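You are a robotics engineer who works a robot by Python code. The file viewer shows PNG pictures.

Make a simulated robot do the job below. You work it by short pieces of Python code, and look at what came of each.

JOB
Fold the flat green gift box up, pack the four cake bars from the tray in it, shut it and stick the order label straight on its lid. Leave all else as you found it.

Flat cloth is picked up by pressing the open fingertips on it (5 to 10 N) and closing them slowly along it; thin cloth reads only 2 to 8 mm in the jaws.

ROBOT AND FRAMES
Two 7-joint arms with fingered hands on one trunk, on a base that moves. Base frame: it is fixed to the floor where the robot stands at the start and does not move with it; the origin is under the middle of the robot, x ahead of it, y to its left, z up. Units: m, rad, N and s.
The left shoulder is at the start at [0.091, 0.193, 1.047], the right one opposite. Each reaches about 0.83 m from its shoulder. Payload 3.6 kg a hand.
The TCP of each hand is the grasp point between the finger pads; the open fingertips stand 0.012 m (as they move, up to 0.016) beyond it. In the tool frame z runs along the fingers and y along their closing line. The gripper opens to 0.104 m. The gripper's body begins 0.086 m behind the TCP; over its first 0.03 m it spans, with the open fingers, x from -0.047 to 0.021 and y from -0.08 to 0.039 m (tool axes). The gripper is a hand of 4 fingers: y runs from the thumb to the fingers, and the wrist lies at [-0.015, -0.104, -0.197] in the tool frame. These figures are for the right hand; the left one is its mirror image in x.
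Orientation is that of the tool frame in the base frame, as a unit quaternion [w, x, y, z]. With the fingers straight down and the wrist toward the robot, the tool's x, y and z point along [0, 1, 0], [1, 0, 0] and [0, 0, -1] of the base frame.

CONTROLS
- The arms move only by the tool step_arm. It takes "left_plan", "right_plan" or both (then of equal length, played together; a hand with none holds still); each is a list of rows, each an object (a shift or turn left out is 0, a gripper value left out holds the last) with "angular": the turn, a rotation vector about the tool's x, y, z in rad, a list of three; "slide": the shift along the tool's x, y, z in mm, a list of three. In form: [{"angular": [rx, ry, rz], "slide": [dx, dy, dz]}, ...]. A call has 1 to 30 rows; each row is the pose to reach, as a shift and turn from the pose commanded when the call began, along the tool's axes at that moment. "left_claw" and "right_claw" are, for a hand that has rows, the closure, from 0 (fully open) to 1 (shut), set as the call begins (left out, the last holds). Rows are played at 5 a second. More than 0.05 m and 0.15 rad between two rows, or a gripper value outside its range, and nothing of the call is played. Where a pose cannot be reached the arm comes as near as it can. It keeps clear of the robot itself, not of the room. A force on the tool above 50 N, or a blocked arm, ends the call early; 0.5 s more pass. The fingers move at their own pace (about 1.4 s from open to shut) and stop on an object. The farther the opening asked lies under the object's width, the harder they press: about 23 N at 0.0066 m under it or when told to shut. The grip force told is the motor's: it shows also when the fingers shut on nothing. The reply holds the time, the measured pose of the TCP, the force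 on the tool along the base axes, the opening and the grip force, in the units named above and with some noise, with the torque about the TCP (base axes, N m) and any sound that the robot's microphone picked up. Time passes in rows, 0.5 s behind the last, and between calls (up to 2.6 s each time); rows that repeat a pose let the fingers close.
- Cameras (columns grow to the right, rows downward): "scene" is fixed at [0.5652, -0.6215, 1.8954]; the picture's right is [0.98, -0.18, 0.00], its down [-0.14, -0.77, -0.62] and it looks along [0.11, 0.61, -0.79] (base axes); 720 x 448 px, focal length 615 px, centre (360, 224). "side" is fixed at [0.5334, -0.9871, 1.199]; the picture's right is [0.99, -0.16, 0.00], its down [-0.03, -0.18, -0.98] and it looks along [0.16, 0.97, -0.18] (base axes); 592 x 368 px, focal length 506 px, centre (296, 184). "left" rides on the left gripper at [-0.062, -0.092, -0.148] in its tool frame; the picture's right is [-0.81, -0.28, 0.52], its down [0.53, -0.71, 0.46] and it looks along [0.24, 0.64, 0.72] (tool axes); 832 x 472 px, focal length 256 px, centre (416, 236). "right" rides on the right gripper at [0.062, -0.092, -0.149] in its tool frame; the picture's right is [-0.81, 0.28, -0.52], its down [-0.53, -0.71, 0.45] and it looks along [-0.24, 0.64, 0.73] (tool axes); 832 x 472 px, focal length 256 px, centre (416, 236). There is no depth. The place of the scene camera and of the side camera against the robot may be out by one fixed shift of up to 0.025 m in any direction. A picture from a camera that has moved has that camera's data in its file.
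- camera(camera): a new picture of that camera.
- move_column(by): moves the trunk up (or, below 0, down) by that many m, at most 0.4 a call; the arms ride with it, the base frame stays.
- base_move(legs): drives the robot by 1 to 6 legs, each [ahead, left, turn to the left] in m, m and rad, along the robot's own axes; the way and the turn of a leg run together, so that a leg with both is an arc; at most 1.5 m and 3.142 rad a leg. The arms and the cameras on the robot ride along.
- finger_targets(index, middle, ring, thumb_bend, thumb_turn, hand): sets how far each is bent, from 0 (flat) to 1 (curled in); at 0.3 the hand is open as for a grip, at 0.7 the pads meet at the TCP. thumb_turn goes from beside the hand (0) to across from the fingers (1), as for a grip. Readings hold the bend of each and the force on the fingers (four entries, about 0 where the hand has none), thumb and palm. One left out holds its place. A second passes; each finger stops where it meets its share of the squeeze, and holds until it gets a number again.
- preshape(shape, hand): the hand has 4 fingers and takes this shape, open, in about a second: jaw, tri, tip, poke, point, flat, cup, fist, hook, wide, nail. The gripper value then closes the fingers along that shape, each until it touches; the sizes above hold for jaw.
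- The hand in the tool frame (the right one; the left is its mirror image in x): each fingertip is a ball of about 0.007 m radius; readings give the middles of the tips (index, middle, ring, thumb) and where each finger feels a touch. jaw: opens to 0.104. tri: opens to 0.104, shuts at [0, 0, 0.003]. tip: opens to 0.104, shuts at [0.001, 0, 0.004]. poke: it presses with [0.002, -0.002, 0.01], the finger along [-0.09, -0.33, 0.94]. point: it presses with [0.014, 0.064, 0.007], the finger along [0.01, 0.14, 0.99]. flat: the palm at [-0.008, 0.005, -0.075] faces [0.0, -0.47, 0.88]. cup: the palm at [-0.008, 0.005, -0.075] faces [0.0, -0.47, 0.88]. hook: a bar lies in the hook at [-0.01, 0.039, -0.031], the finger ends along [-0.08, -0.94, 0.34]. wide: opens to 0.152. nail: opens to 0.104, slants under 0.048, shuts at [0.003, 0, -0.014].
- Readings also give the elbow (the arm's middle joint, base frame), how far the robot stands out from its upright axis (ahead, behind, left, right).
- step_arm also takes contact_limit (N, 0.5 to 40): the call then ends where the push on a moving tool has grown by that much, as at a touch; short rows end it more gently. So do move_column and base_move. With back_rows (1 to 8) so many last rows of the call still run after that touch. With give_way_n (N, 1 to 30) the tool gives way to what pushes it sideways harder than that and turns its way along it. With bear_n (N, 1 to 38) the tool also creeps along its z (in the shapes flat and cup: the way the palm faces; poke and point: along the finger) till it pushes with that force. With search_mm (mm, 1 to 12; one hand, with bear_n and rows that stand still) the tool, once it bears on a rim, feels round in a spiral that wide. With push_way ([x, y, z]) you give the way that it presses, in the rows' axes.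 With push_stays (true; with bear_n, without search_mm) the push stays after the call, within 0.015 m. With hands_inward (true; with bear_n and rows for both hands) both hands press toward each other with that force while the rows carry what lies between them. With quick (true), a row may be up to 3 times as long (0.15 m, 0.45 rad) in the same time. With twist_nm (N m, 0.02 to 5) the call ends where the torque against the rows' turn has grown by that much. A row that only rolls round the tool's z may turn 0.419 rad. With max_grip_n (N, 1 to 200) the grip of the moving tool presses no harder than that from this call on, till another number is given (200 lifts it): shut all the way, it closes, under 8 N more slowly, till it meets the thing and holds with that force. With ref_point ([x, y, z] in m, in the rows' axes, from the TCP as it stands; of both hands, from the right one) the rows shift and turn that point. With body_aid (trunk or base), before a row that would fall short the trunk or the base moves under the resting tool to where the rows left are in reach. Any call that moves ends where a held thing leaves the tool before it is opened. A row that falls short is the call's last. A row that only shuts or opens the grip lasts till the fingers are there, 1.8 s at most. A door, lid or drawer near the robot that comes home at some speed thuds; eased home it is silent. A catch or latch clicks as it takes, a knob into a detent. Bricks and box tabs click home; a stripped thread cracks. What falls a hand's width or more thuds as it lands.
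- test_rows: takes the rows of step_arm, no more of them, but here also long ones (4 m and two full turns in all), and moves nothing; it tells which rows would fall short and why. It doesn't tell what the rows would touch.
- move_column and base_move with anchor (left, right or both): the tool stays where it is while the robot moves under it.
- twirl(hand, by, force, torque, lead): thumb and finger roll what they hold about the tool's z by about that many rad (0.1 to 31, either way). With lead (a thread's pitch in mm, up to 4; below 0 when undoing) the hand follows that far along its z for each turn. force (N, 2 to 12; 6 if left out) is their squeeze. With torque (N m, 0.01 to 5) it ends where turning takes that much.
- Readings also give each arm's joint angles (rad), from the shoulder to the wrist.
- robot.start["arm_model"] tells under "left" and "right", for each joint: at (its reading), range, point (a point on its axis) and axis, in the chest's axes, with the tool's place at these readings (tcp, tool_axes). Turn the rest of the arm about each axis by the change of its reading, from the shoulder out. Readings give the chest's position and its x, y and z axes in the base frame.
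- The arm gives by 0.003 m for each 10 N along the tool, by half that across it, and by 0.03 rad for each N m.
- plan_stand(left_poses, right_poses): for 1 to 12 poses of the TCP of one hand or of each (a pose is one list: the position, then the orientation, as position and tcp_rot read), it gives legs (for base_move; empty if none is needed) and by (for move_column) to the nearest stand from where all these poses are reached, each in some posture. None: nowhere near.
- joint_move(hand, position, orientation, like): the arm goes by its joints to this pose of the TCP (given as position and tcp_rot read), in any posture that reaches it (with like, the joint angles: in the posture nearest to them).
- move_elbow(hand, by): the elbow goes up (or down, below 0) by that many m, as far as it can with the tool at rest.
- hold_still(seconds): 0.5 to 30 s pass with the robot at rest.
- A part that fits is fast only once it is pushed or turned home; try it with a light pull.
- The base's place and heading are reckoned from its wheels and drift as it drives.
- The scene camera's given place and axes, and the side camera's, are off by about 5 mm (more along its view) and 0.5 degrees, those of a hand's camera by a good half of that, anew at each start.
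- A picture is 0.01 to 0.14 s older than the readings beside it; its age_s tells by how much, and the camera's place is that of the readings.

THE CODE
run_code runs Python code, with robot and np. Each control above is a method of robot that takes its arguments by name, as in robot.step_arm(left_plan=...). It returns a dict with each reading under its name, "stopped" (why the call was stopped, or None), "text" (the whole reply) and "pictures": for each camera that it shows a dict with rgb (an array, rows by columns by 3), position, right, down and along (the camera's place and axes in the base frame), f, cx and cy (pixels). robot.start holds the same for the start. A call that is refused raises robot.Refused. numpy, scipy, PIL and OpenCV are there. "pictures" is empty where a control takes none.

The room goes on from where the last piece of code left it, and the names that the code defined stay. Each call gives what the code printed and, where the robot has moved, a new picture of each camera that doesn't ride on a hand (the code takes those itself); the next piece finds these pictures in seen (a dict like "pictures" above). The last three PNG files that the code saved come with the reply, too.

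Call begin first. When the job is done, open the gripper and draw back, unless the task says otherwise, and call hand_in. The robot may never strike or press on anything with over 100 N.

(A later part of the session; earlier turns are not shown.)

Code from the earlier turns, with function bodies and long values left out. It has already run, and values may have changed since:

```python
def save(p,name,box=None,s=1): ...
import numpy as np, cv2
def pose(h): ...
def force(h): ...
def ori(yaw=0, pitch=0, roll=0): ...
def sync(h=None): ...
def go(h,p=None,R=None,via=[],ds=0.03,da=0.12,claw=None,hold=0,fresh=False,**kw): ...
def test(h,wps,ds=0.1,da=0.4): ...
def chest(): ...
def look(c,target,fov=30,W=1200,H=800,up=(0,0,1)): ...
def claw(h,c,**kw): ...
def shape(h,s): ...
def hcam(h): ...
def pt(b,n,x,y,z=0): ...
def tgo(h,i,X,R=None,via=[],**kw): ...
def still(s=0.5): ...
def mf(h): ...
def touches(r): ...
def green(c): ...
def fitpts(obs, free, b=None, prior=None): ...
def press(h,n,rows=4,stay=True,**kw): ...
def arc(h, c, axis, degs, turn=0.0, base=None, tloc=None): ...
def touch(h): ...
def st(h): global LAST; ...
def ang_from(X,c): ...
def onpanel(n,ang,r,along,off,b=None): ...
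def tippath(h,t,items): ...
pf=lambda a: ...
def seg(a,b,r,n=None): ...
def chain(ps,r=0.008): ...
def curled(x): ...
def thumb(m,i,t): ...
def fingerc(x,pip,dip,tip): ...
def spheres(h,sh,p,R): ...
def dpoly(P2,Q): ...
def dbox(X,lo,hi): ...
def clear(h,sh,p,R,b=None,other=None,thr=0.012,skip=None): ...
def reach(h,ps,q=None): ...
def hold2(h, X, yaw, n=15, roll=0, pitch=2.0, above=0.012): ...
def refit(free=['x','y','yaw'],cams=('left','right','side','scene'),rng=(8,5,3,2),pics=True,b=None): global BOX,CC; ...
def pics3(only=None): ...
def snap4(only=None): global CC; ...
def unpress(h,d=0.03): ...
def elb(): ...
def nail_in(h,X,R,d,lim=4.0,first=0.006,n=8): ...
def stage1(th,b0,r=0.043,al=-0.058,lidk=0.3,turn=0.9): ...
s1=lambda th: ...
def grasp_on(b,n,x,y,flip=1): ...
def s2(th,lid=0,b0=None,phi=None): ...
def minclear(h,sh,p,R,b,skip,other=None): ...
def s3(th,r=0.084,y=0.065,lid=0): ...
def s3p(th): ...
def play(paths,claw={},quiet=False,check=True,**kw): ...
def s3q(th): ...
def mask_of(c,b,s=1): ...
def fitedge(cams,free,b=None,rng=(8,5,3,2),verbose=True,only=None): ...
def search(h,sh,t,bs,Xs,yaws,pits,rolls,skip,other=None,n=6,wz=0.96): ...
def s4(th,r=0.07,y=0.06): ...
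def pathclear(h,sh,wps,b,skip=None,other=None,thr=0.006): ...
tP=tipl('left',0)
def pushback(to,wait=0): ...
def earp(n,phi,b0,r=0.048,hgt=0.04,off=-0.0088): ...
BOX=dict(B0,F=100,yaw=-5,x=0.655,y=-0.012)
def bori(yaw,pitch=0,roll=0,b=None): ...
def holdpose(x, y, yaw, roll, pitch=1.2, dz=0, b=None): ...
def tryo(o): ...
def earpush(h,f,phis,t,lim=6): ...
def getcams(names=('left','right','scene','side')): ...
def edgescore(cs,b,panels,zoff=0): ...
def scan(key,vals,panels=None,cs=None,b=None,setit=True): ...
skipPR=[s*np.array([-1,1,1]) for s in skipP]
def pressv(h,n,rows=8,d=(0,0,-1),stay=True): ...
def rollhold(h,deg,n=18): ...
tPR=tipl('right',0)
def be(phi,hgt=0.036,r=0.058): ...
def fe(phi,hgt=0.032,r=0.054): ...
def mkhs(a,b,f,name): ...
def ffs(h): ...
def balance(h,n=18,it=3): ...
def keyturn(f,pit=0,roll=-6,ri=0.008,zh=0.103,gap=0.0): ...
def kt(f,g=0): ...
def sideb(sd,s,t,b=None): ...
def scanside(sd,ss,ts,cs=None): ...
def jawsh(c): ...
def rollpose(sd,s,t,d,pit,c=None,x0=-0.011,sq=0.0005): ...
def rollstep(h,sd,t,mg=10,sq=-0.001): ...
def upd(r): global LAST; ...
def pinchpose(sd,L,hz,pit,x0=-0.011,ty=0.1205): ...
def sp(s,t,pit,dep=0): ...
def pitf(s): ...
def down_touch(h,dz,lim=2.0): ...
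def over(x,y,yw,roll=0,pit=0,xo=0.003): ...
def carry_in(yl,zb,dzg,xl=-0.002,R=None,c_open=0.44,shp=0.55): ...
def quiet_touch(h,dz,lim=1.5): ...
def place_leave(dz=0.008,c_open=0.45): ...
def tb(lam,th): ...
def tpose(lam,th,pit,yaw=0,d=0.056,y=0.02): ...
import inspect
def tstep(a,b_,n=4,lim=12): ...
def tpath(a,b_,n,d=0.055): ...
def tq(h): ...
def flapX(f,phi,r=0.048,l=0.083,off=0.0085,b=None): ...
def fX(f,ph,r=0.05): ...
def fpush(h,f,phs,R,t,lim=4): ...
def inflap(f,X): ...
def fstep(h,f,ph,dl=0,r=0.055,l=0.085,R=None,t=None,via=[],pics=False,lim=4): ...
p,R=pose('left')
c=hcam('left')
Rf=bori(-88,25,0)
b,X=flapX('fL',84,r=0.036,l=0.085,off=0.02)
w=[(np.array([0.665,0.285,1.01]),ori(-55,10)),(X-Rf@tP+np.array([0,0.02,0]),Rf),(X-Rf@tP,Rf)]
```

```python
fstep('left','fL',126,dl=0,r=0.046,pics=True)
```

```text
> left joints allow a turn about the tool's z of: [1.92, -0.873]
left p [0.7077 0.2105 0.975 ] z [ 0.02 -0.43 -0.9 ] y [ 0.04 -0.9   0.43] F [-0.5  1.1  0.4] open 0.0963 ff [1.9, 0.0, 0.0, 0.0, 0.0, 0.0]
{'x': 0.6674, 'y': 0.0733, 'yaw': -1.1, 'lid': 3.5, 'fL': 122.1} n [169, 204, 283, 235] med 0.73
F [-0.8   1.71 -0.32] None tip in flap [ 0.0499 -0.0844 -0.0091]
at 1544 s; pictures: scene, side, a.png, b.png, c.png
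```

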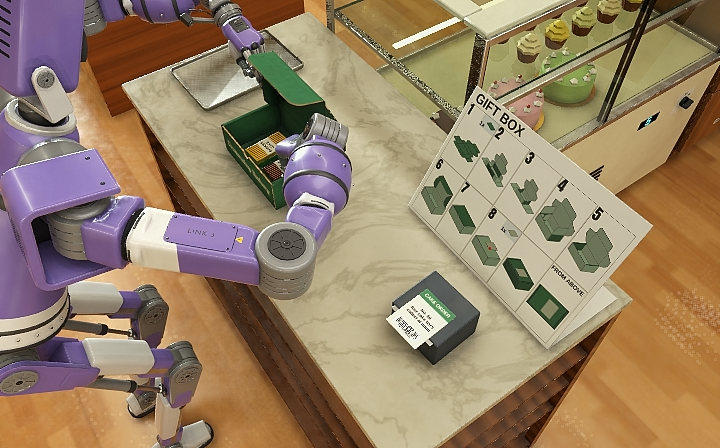

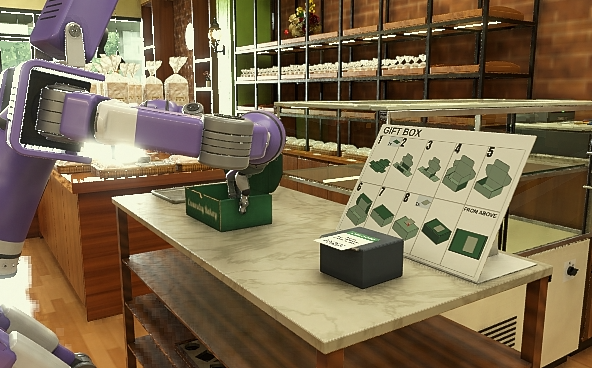

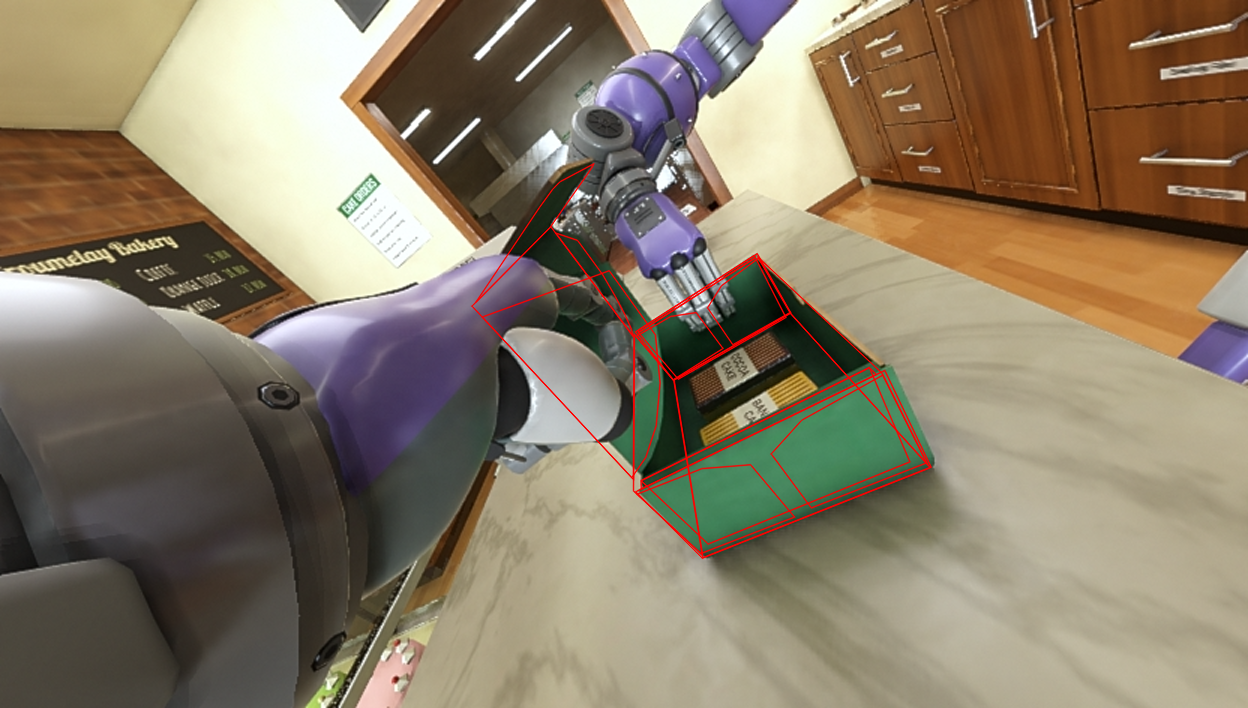

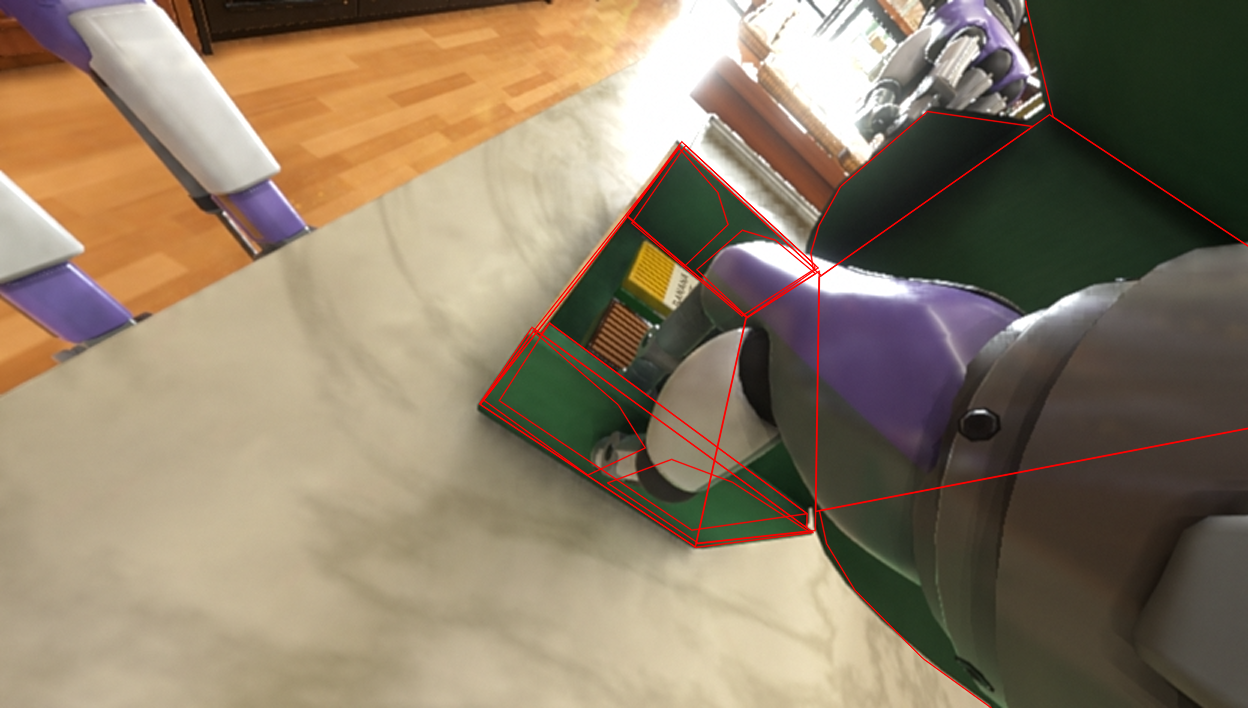

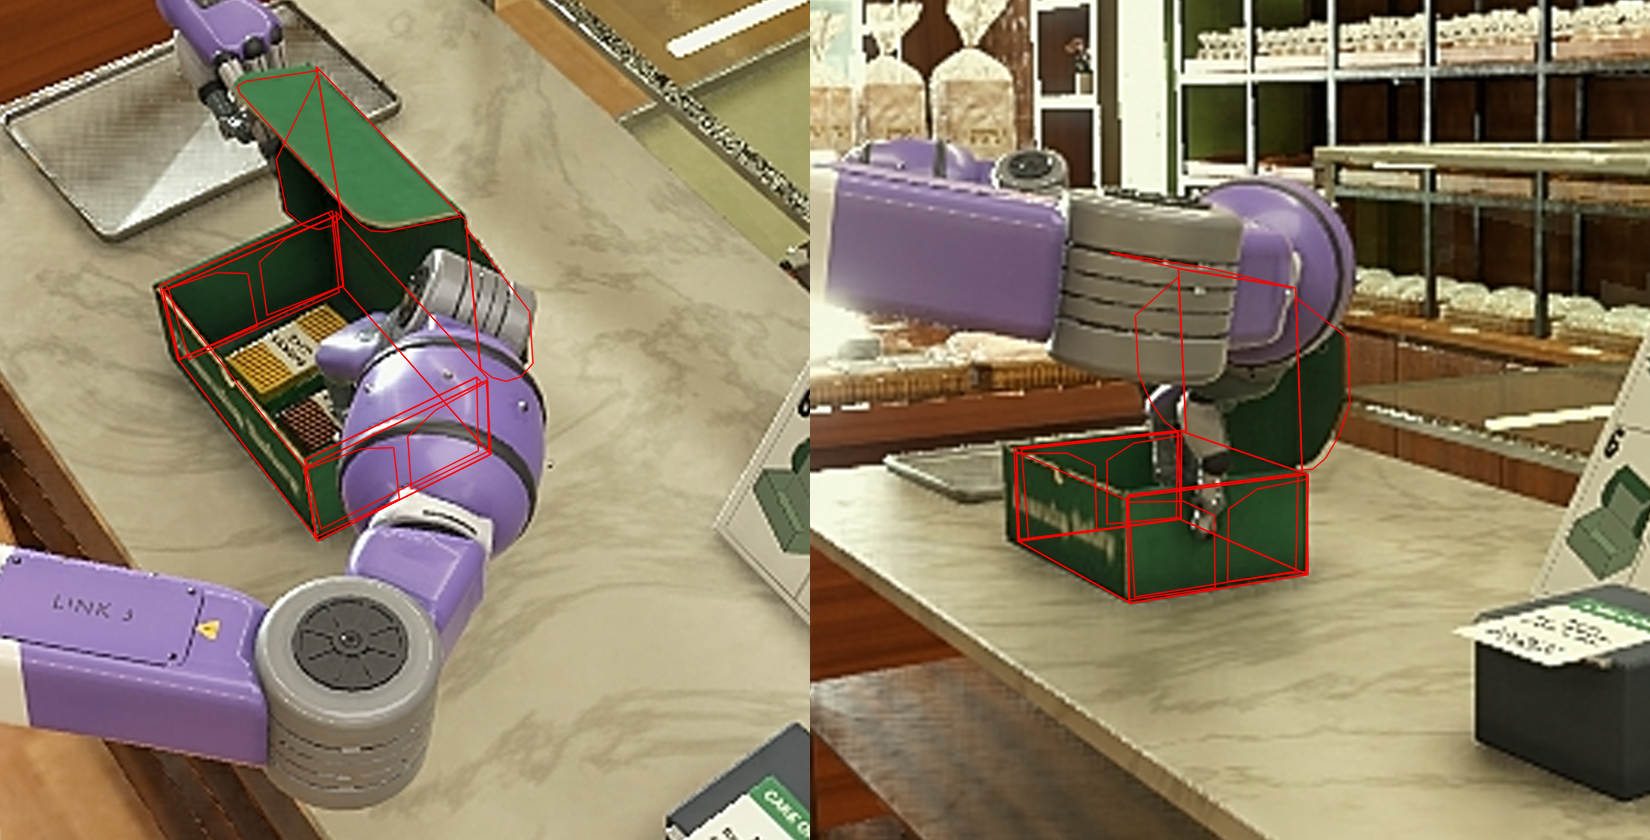

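```python
p,R=pose('left')
go('left',p+np.array([-0.005,0.06,0]),Rf)
BOX.update(fL=90)
w=[(np.array([0.665,0.275,1.01]),ori(-55,10)),(np.array([0.655,0.228,1.03]),ori(-4,0))]
print(pathclear('left','point',[pose('left')]+w,BOX,thr=0.025))
go('left',*w[-1],via=w[:-1])
refit(['x','y','yaw','lid','fL','tuck'],pics=True)
c=hcam('left'); save(look(c,pt(BOX,'fL',0.02,-0.06,0),50),'b.png'); print(c['position'],pt(BOX,'fL',0,-0.06,0))
print(pinchpose('L',0,0.05,0) if False else '')
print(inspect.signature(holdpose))
```

```text
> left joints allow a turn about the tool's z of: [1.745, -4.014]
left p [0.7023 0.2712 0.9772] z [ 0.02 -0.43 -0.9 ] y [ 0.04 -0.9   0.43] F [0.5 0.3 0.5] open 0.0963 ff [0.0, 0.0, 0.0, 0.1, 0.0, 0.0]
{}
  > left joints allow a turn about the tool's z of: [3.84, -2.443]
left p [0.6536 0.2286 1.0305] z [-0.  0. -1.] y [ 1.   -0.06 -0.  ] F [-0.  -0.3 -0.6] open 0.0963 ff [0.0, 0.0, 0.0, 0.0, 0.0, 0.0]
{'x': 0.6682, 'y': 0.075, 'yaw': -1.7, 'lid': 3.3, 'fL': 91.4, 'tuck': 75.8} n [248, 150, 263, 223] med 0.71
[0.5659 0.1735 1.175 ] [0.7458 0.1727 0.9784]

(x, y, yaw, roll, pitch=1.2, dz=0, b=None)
at 1548 s; pictures: scene, side, a.png, c.png, b.png
```

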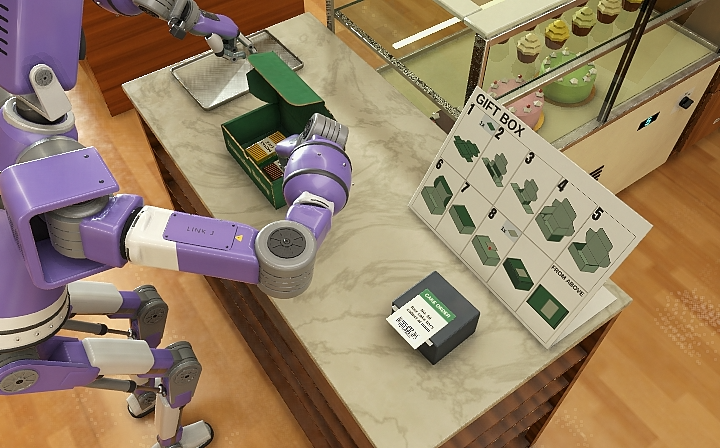

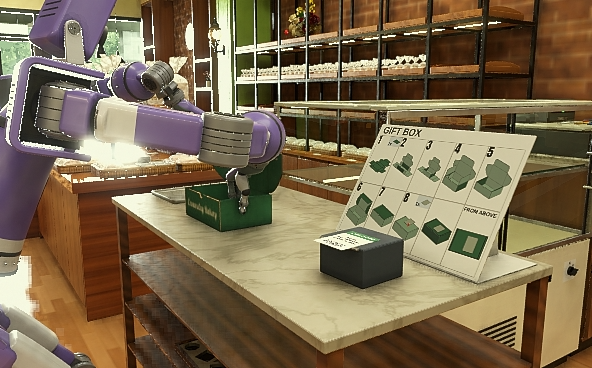

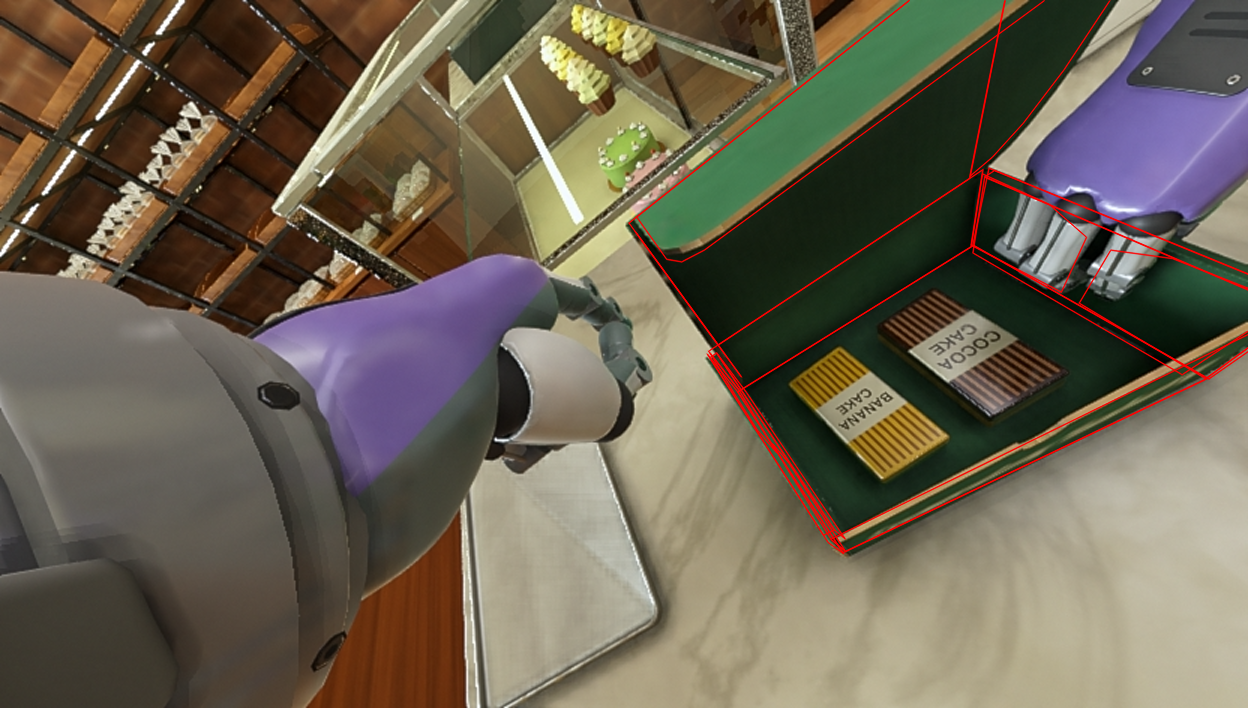

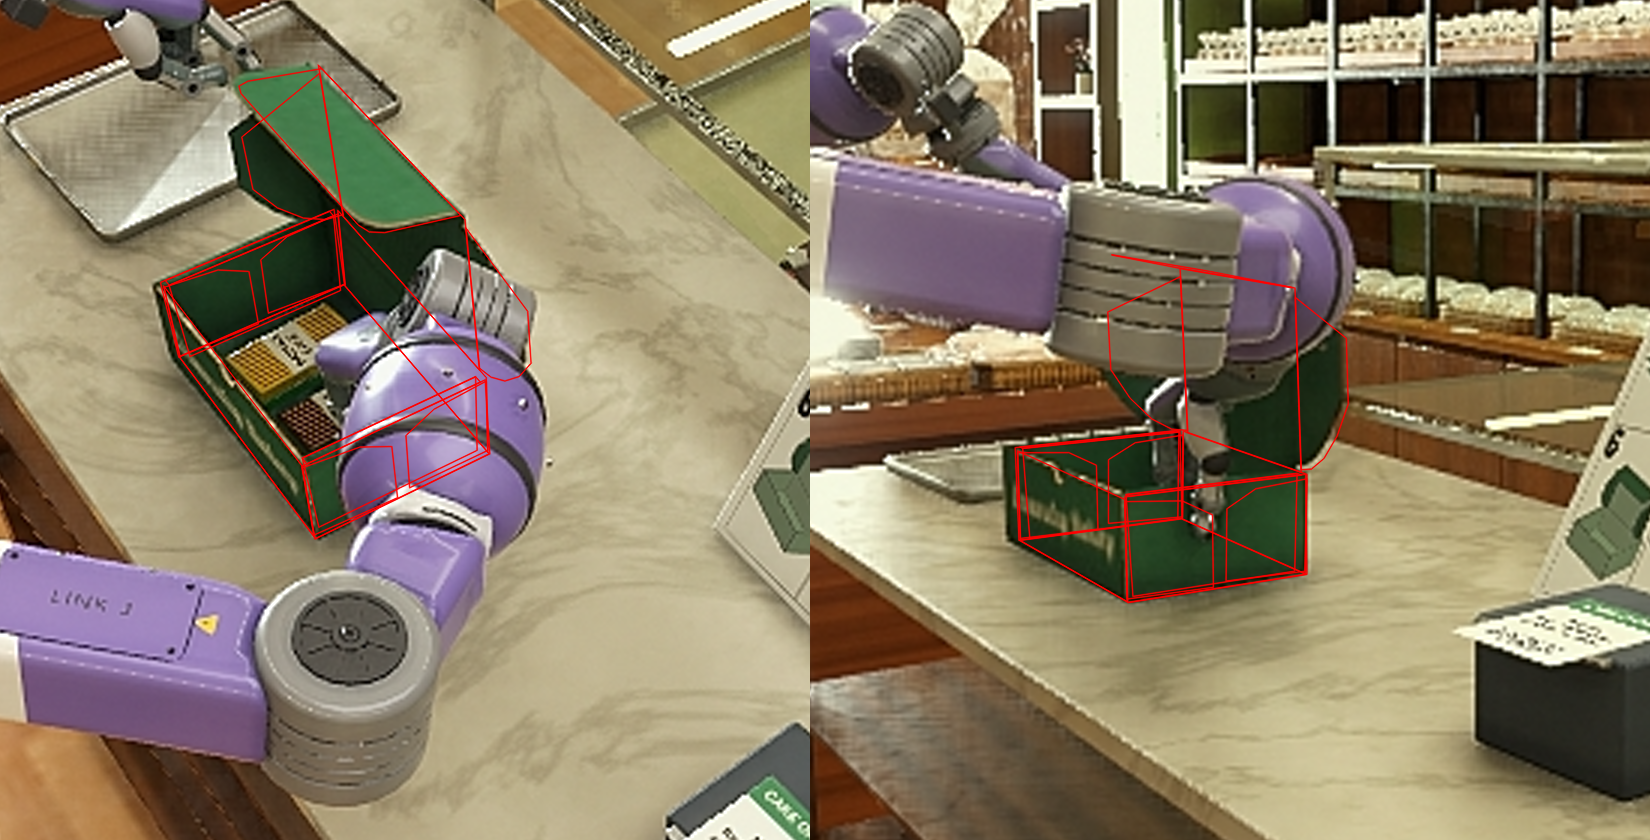

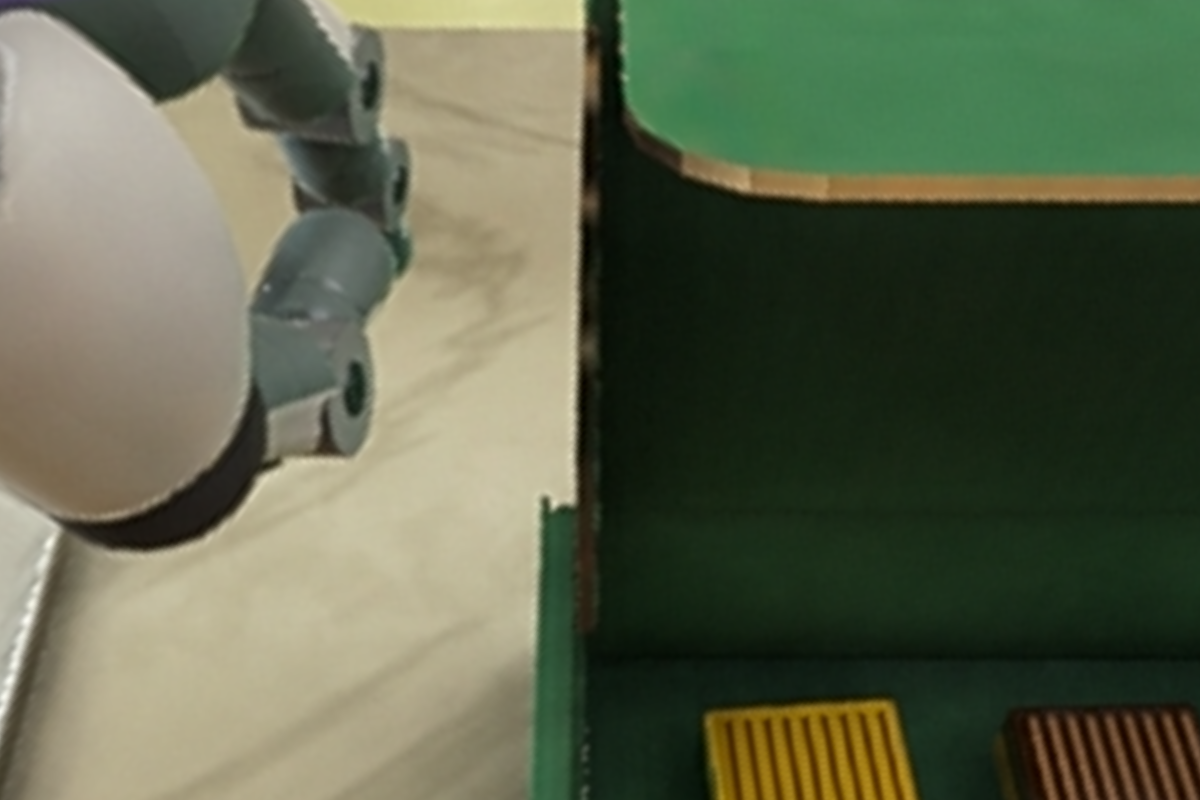

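```python
BOX.update(x=0.6665,y=0.075,yaw=-0.8,lid=4,fL=89.5,tuck=74)
def L2W(x,y,z,b=None):
    b=BOX if b is None else b
    return pt(b,'bot',x,y,z)
print(L2W(0,0.107,0.05))
bl=dict(BOX,lid=20)
for roll in [-25,-15,0,15,25]:
    R=bori(-90,0,roll); p=L2W(-0.043,0.107,0.050)
    wr=p+R@np.array([0.015,-0.104,-0.197])
    print(roll,np.round(wr,3),round(np.linalg.norm(wr-chest()[0]-np.array([0.018,0.193,-0.01])),3),clear('left',jawsh(0.6) if callable(jawsh) and isinstance(jawsh(0.6),str) else 'jawc',p,R,bl,thr=0.02))
```

```text
[0.668 0.182 0.891]
-25 [0.723 0.285 1.063] 0.489 {'F': (15, [-6, 26, 4]), 'lid': (19, [32, -3, -95]), 'eFL': (16, [-6, 24, -9]), 'sL': (14, [0, -29, -18]), 'rL': (14, [-6, 26, -28]), 'iL': (12, [-6, 24, -9]), 'fL': (-14, [32, 9, -90])}
-15 [0.692 0.286 1.077] 0.455 {'F': (15, [-6, 26, 4]), 'eFL': (16, [-6, 24, -9]), 'sL': (14, [0, -29, -18]), 'rL': (14, [-6, 26, -28]), 'iL': (12, [-6, 24, -9]), 'fL': (-14, [32, 9, -90])}
0 [0.641 0.286 1.088] 0.404 {'F': (14, [-6, 25, -22]), 'eFL': (16, [-6, 24, -9]), 'sL': (14, [0, -29, -18]), 'rL': (14, [-6, 26, -28]), 'iL': (12, [-6, 24, -9]), 'fL': (-14, [32, 9, -90])}
15 [0.59  0.287 1.085] 0.354 {'F': (6, [-6, 27, -34]), 'eFL': (16, [-6, 24, -9]), 'sL': (14, [0, -29, -18]), 'rL': (14, [-6, 26, -28]), 'iL': (12, [-6, 24, -9]), 'fL': (1, [32, 9, -90])}
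25 [0.557 0.288 1.076] 0.323 {'F': (0, [-6, 27, -34]), 'eFL': (16, [-6, 24, -9]), 'sL': (14, [0, -29, -18]), 'rL': (14, [-6, 26, -28]), 'iL': (12, [-6, 24, -9]), 'fL': (16, [32, 9, -90])}
at 1548 s; pictures: none, as the robot has not moved
```

```python
R=bori(-90,0,18); p=L2W(-0.039,0.107,0.050)
pre=p-R[:,2]*0.06
go('left',np.array([0.60,0.25,1.03]),ori(-60,0,10))
shape('left','jaw'); claw('left',0.6,max_grip_n=200)
jawsh(0.6)
print(pathclear('left','jawc',[pose('left'),(pre+np.array([0,0.01,0.02]),R),(pre,R),(p,R)],BOX,thr=0.015))
go('left',pre,R,via=[(pre+np.array([0,0.01,0.02]),R)])
go('left',p,R,ds=0.015,contact_limit=3); st('left')
claw('left',1.0,max_grip_n=20); st('left')
print(force('right'))
```

```text
> left joints allow a turn about the tool's z of: [3.316, -0.698]
left p [0.5999 0.2501 1.0318] z [ 0.16  0.09 -0.98] y [ 0.5  -0.86  0.  ] F [ 0.1  0.5 -0.5] open 0.0963 ff [0.0, 0.1, 0.0, 0.0, 0.0, 0.0]
{'F': (8, [-6, 24, -9]), 'sL': (14, [0, -27, 2]), 'rL': (12, [-6, 24, -9]), 'iL': (12, [-6, 24, -9])}
  > left joints allow a turn about the tool's z of: [3.142, -0.873]
left p [0.6106 0.1817 0.9495] z [ 0.31 -0.01 -0.95] y [-0.02 -1.    0.  ] F [ 0.6 -0.7  0.2] open 0.0407 ff [0.1, 0.0, 0.1, 0.0, 0.1, 0.0]
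  > left joints allow a turn about the tool's z of: [3.665, -2.094]
left p [0.6303 0.1836 0.8909] z [ 0.31 -0.01 -0.95] y [-0.02 -1.    0.  ] F [-0.9  0.2  0. ] open 0.0407 ff [0.0, 0.0, 0.0, 0.0, 0.0, 0.0]
left F [ 0.08  0.15 -0.4 ] idx [0.6247 0.1561 0.8854] thb [0.6312 0.213  0.8879] ff [0.0, 0.1, 0.1, 0.1, 0.1, 0.0] None []
left F [0.53 1.37 0.12] idx [0.6268 0.1757 0.8866] thb [0.6315 0.1933 0.8876] ff [8.8, 5.1, 3.5, 0.0, 19.2, 0.0] left_touch: [[-0.0059, 0.004, 0.0027], [0.0095, 0.0043, 0.0031], [0.0274, 0.0039, 0.0013], [0.0001, -0.005, 0.0035]] []
[-0.8413 -1.5945  3.    ]
at 1561 s; pictures: scene, side
```

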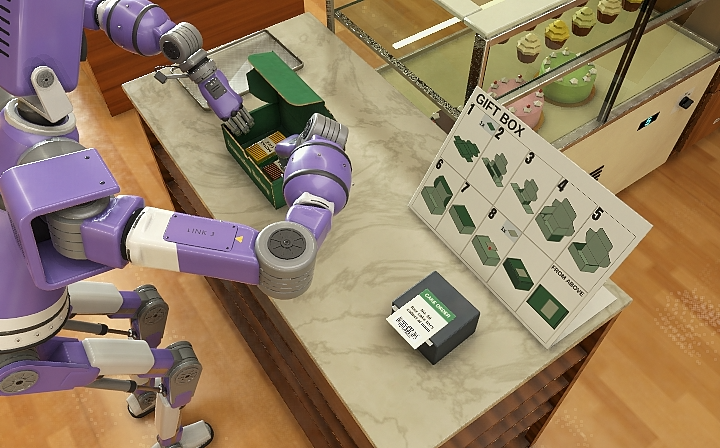

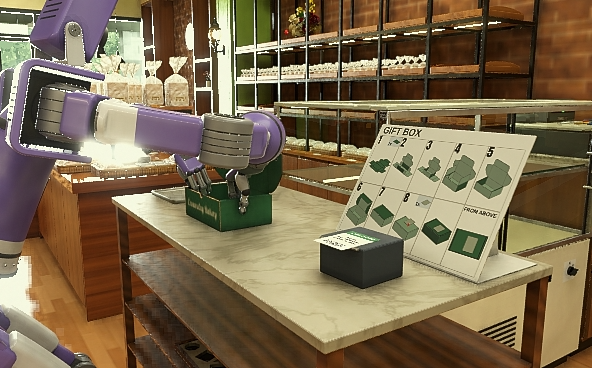

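```python
claw('right',0.62,max_grip_n=200); sync(); st('right')
pressv('left',8); st('left')
p,R=pose('right')
w=[(p+np.array([-0.005,0,0.05]),R),(p+np.array([-0.01,-0.06,0.07]),R),(np.array([0.66,-0.16,1.0]),bori(90,20))]
jawsh(0.62); print(pathclear('right','jawc',[(p,R)]+w,BOX,thr=0.012))
go('right',*w[-1],via=w[:-1]); 
shape('right','point')
refit(['x','y','yaw','lid','fR'],pics=True)
Rg=bori(90,25,0)
for ph in [0,30,60,90,120]:
    b,X=flapX('fR',ph,r=0.055); p=X-Rg@tPR
    print(ph,np.round(X,3),clear('right','point',p,Rg,b,thr=0.015,skip=skipPR),np.round(p+Rg@np.array([-0.015,-0.104,-0.197]),3))
```

```text
right F [-0.04 -0.04 -0.39] idx [ 0.6416 -0.004   0.8855] thb [ 0.6506 -0.0577  0.8864] ff [0.0, 0.0, 0.1, 0.0, 0.1, 0.0] None []
left F [-1.86  0.6   8.15] idx [0.6264 0.1737 0.8844] thb [0.6309 0.1931 0.8873] ff [10.3, 6.0, 4.7, 0.1, 21.2, 0.0] left_touch: [[-0.0053, 0.0047, 0.0032], [0.0103, 0.0046, 0.0029], [0.0277, 0.0032, 0.0002], [0.0003, -0.0052, 0.0035]] []
{'eFR': (12, [0, -28, -18]), 'sR': (11, [0, -28, -18]), 'iR': (12, [6, 23, -9]), 'rR': (11, [0, -28, -18])}
  > right joints allow a turn about the tool's z of: [4.363, -1.92]
right p [ 0.6613 -0.1606  1.0023] z [ 0.01  0.35 -0.94] y [0.01 0.94 0.35] F [ 0.1 -0.9 -0.4] open 0.0405 ff [0.1, 0.1, 0.0, 0.1, 0.0, 0.0]
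{'x': 0.6677, 'y': 0.0749, 'yaw': 0.4, 'lid': 3.3, 'fR': 4.4} n [228, 182, 291, 286] med 0.43
0 [ 0.751 -0.08   1.002] {'fR': (0, [13, 57, -16])} [ 0.782 -0.314  1.109]
30 [ 0.723 -0.077  1.001] {'fR': (5, [13, 57, -16])} [ 0.753 -0.311  1.108]
60 [ 0.699 -0.06   1.   ] {'fR': (9, [13, 57, -16])} [ 0.73  -0.294  1.108]
90 [ 0.687 -0.033  1.   ] {'fR': (10, [13, 57, -16])} [ 0.718 -0.268  1.107]
120 [ 0.69  -0.005  1.   ] {'fR': (8, [13, 57, -16])} [ 0.721 -0.239  1.107]
at 1570 s; pictures: scene, side, a.png, b.png, c.png
```

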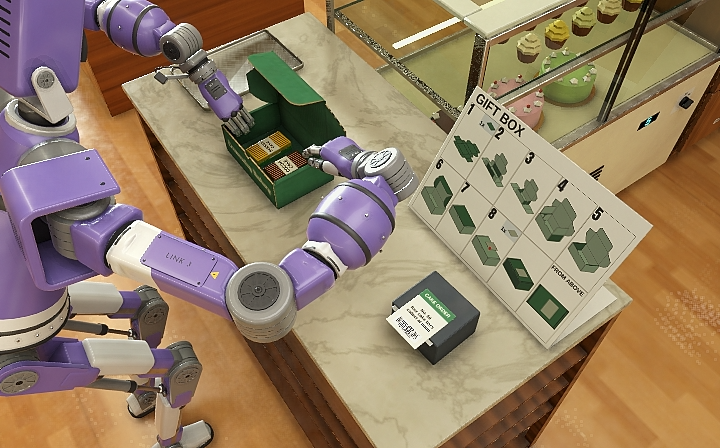

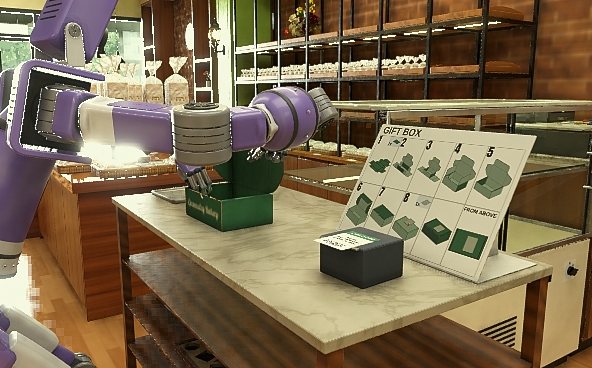

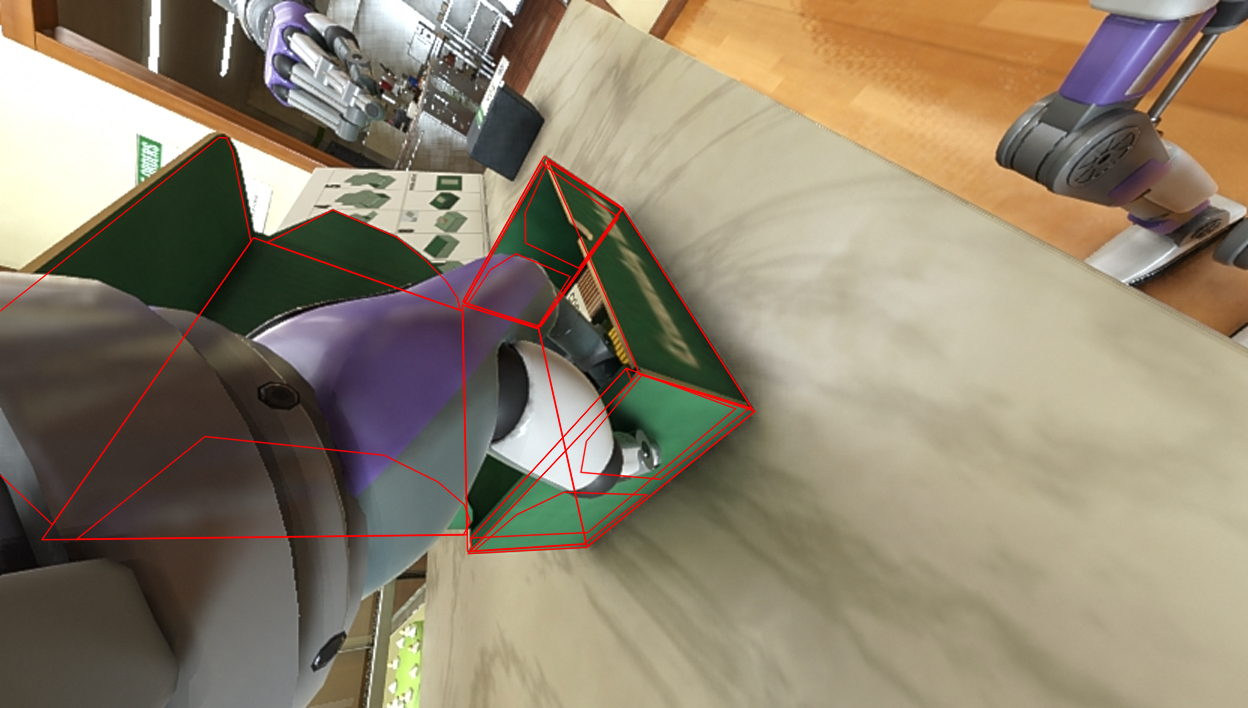

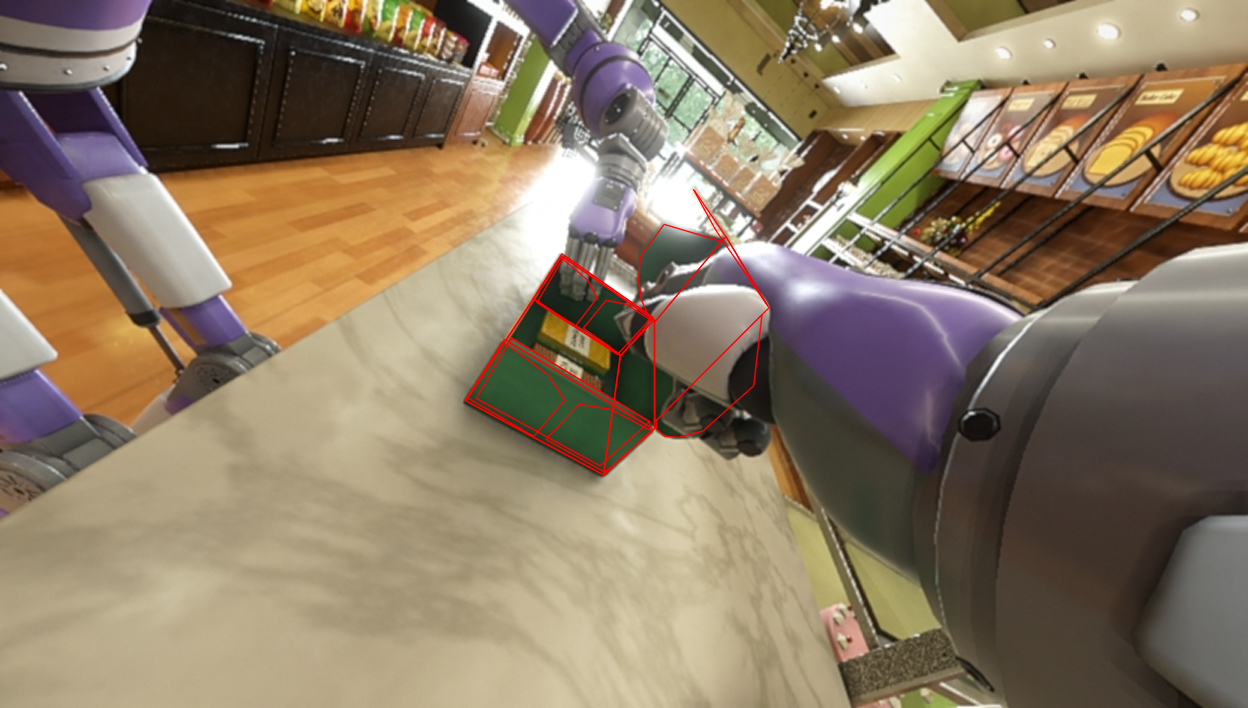

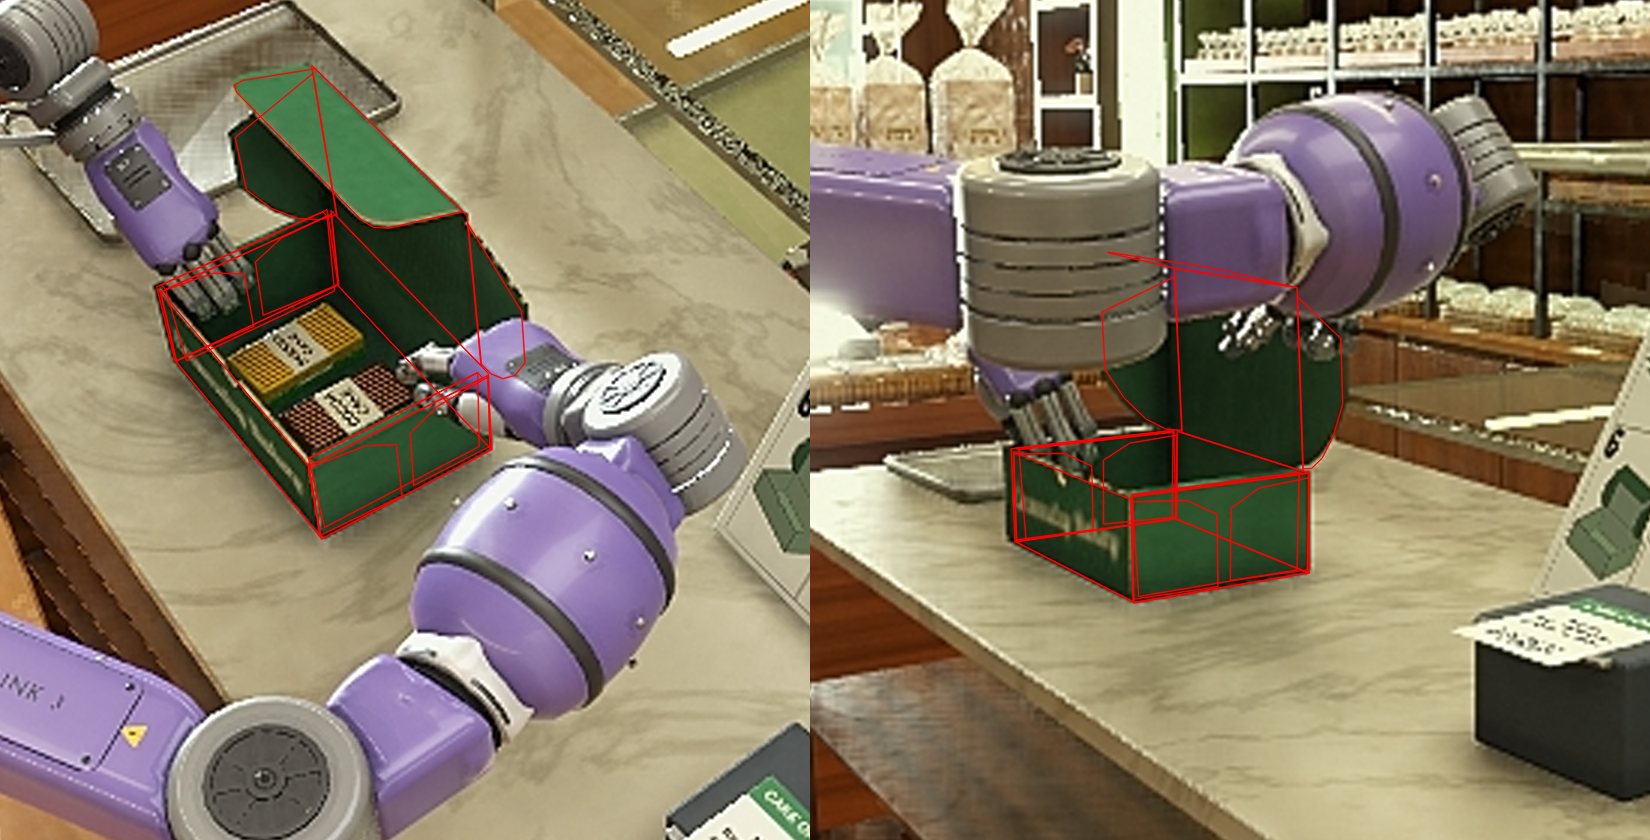

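```python
BOX.update(fR=0)
Rg=bori(85,25,0)
X0=flapX('fR',0,r=0.053,off=0.02)[1]
w=[(np.array([0.68,-0.125,1.01])-Rg@tPR,Rg),(X0+np.array([-0.005,-0.04,0.01])-Rg@tPR,Rg),(X0-Rg@tPR,Rg)]
print(test('right',w)); print(pathclear('right','point',[pose('right')]+w,BOX,thr=0.015))
go('right',*w[-1],via=w[:-1]); elb()
kw=dict(R=Rg,t=tPR)
fstep('right','fR',14,dl=6,r=0.055,**kw)
fstep('right','fR',30,dl=5,r=0.055,**kw)
fstep('right','fR',46,dl=0,r=0.055,pics=True,**kw)
```

```text
every row is in reach
right fingertips at the last pose, as now bent (base frame): [[0.707, 0.295, 1.006], [0.76, 0.22, 1.02], [0.776, 0.221, 1.023], [0.715, 0.262, 1.017]]
{'fR': (9, [13, 60, -10])}
  > right joints allow a turn about the tool's z of: [3.84, -0.349]
right p [ 0.7722 -0.1371  0.9759] z [ 0.03  0.42 -0.91] y [0.07 0.9  0.42] F [ 0.7 -0.1 -0.7] open 0.0959 ff [0.0, 0.1, 0.0, 0.0, 0.1, 0.1]
elbows [0.419 0.526 1.112] [ 0.486 -0.312  1.104]
  > right joints allow a turn about the tool's z of: [4.363, -0.873]
right p [ 0.7404 -0.1384  0.9747] z [ 0.03  0.42 -0.9 ] y [0.08 0.9  0.43] F [ 1.3 -0.7  0. ] open 0.0959 ff [1.1, 0.0, 0.0, 0.0, 0.0, 0.1]
{'x': 0.667, 'y': 0.0739, 'yaw': -0.1, 'lid': 10.2, 'fR': 11.2} n [232, 244, 273, 321] med 0.42
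F [ 1.01 -0.07 -0.17] None tip in flap [ 0.0533  0.0838 -0.012 ]
  > right joints allow a turn about the tool's z of: [4.363, -1.745]
right p [ 0.715  -0.1378  0.9694] z [ 0.03  0.43 -0.9 ] y [0.08 0.9  0.43] F [ 1.8 -0.6  0.5] open 0.0959 ff [2.0, 0.0, 0.0, 0.1, 0.1, 0.0]
{'x': 0.6629, 'y': 0.0721, 'yaw': -2.1, 'lid': 17.6, 'fR': 20.5} n [239, 198, 292, 297] med 0.42
F [ 1.51 -1.34  0.93] None tip in flap [ 0.0498  0.0822 -0.0137]
  > right joints allow a turn about the tool's z of: [3.84, -1.92]
right p [ 0.6903 -0.1316  0.9655] z [ 0.03  0.43 -0.9 ] y [0.08 0.9  0.43] F [ 2.4 -1.4  0.2] open 0.0 ff [2.7, 0.0, 0.1, 0.0, 0.1, 0.0]
{'x': 0.6511, 'y': 0.0693, 'yaw': -7.9, 'lid': 21.4, 'fR': 20.5} n [252, 173, 290, 330] med 0.47
F [ 2.1  -2.29  0.72] None tip in flap [ 0.0361  0.077  -0.013 ]
at 1578 s; pictures: scene, side, a.png, b.png, c.png
```

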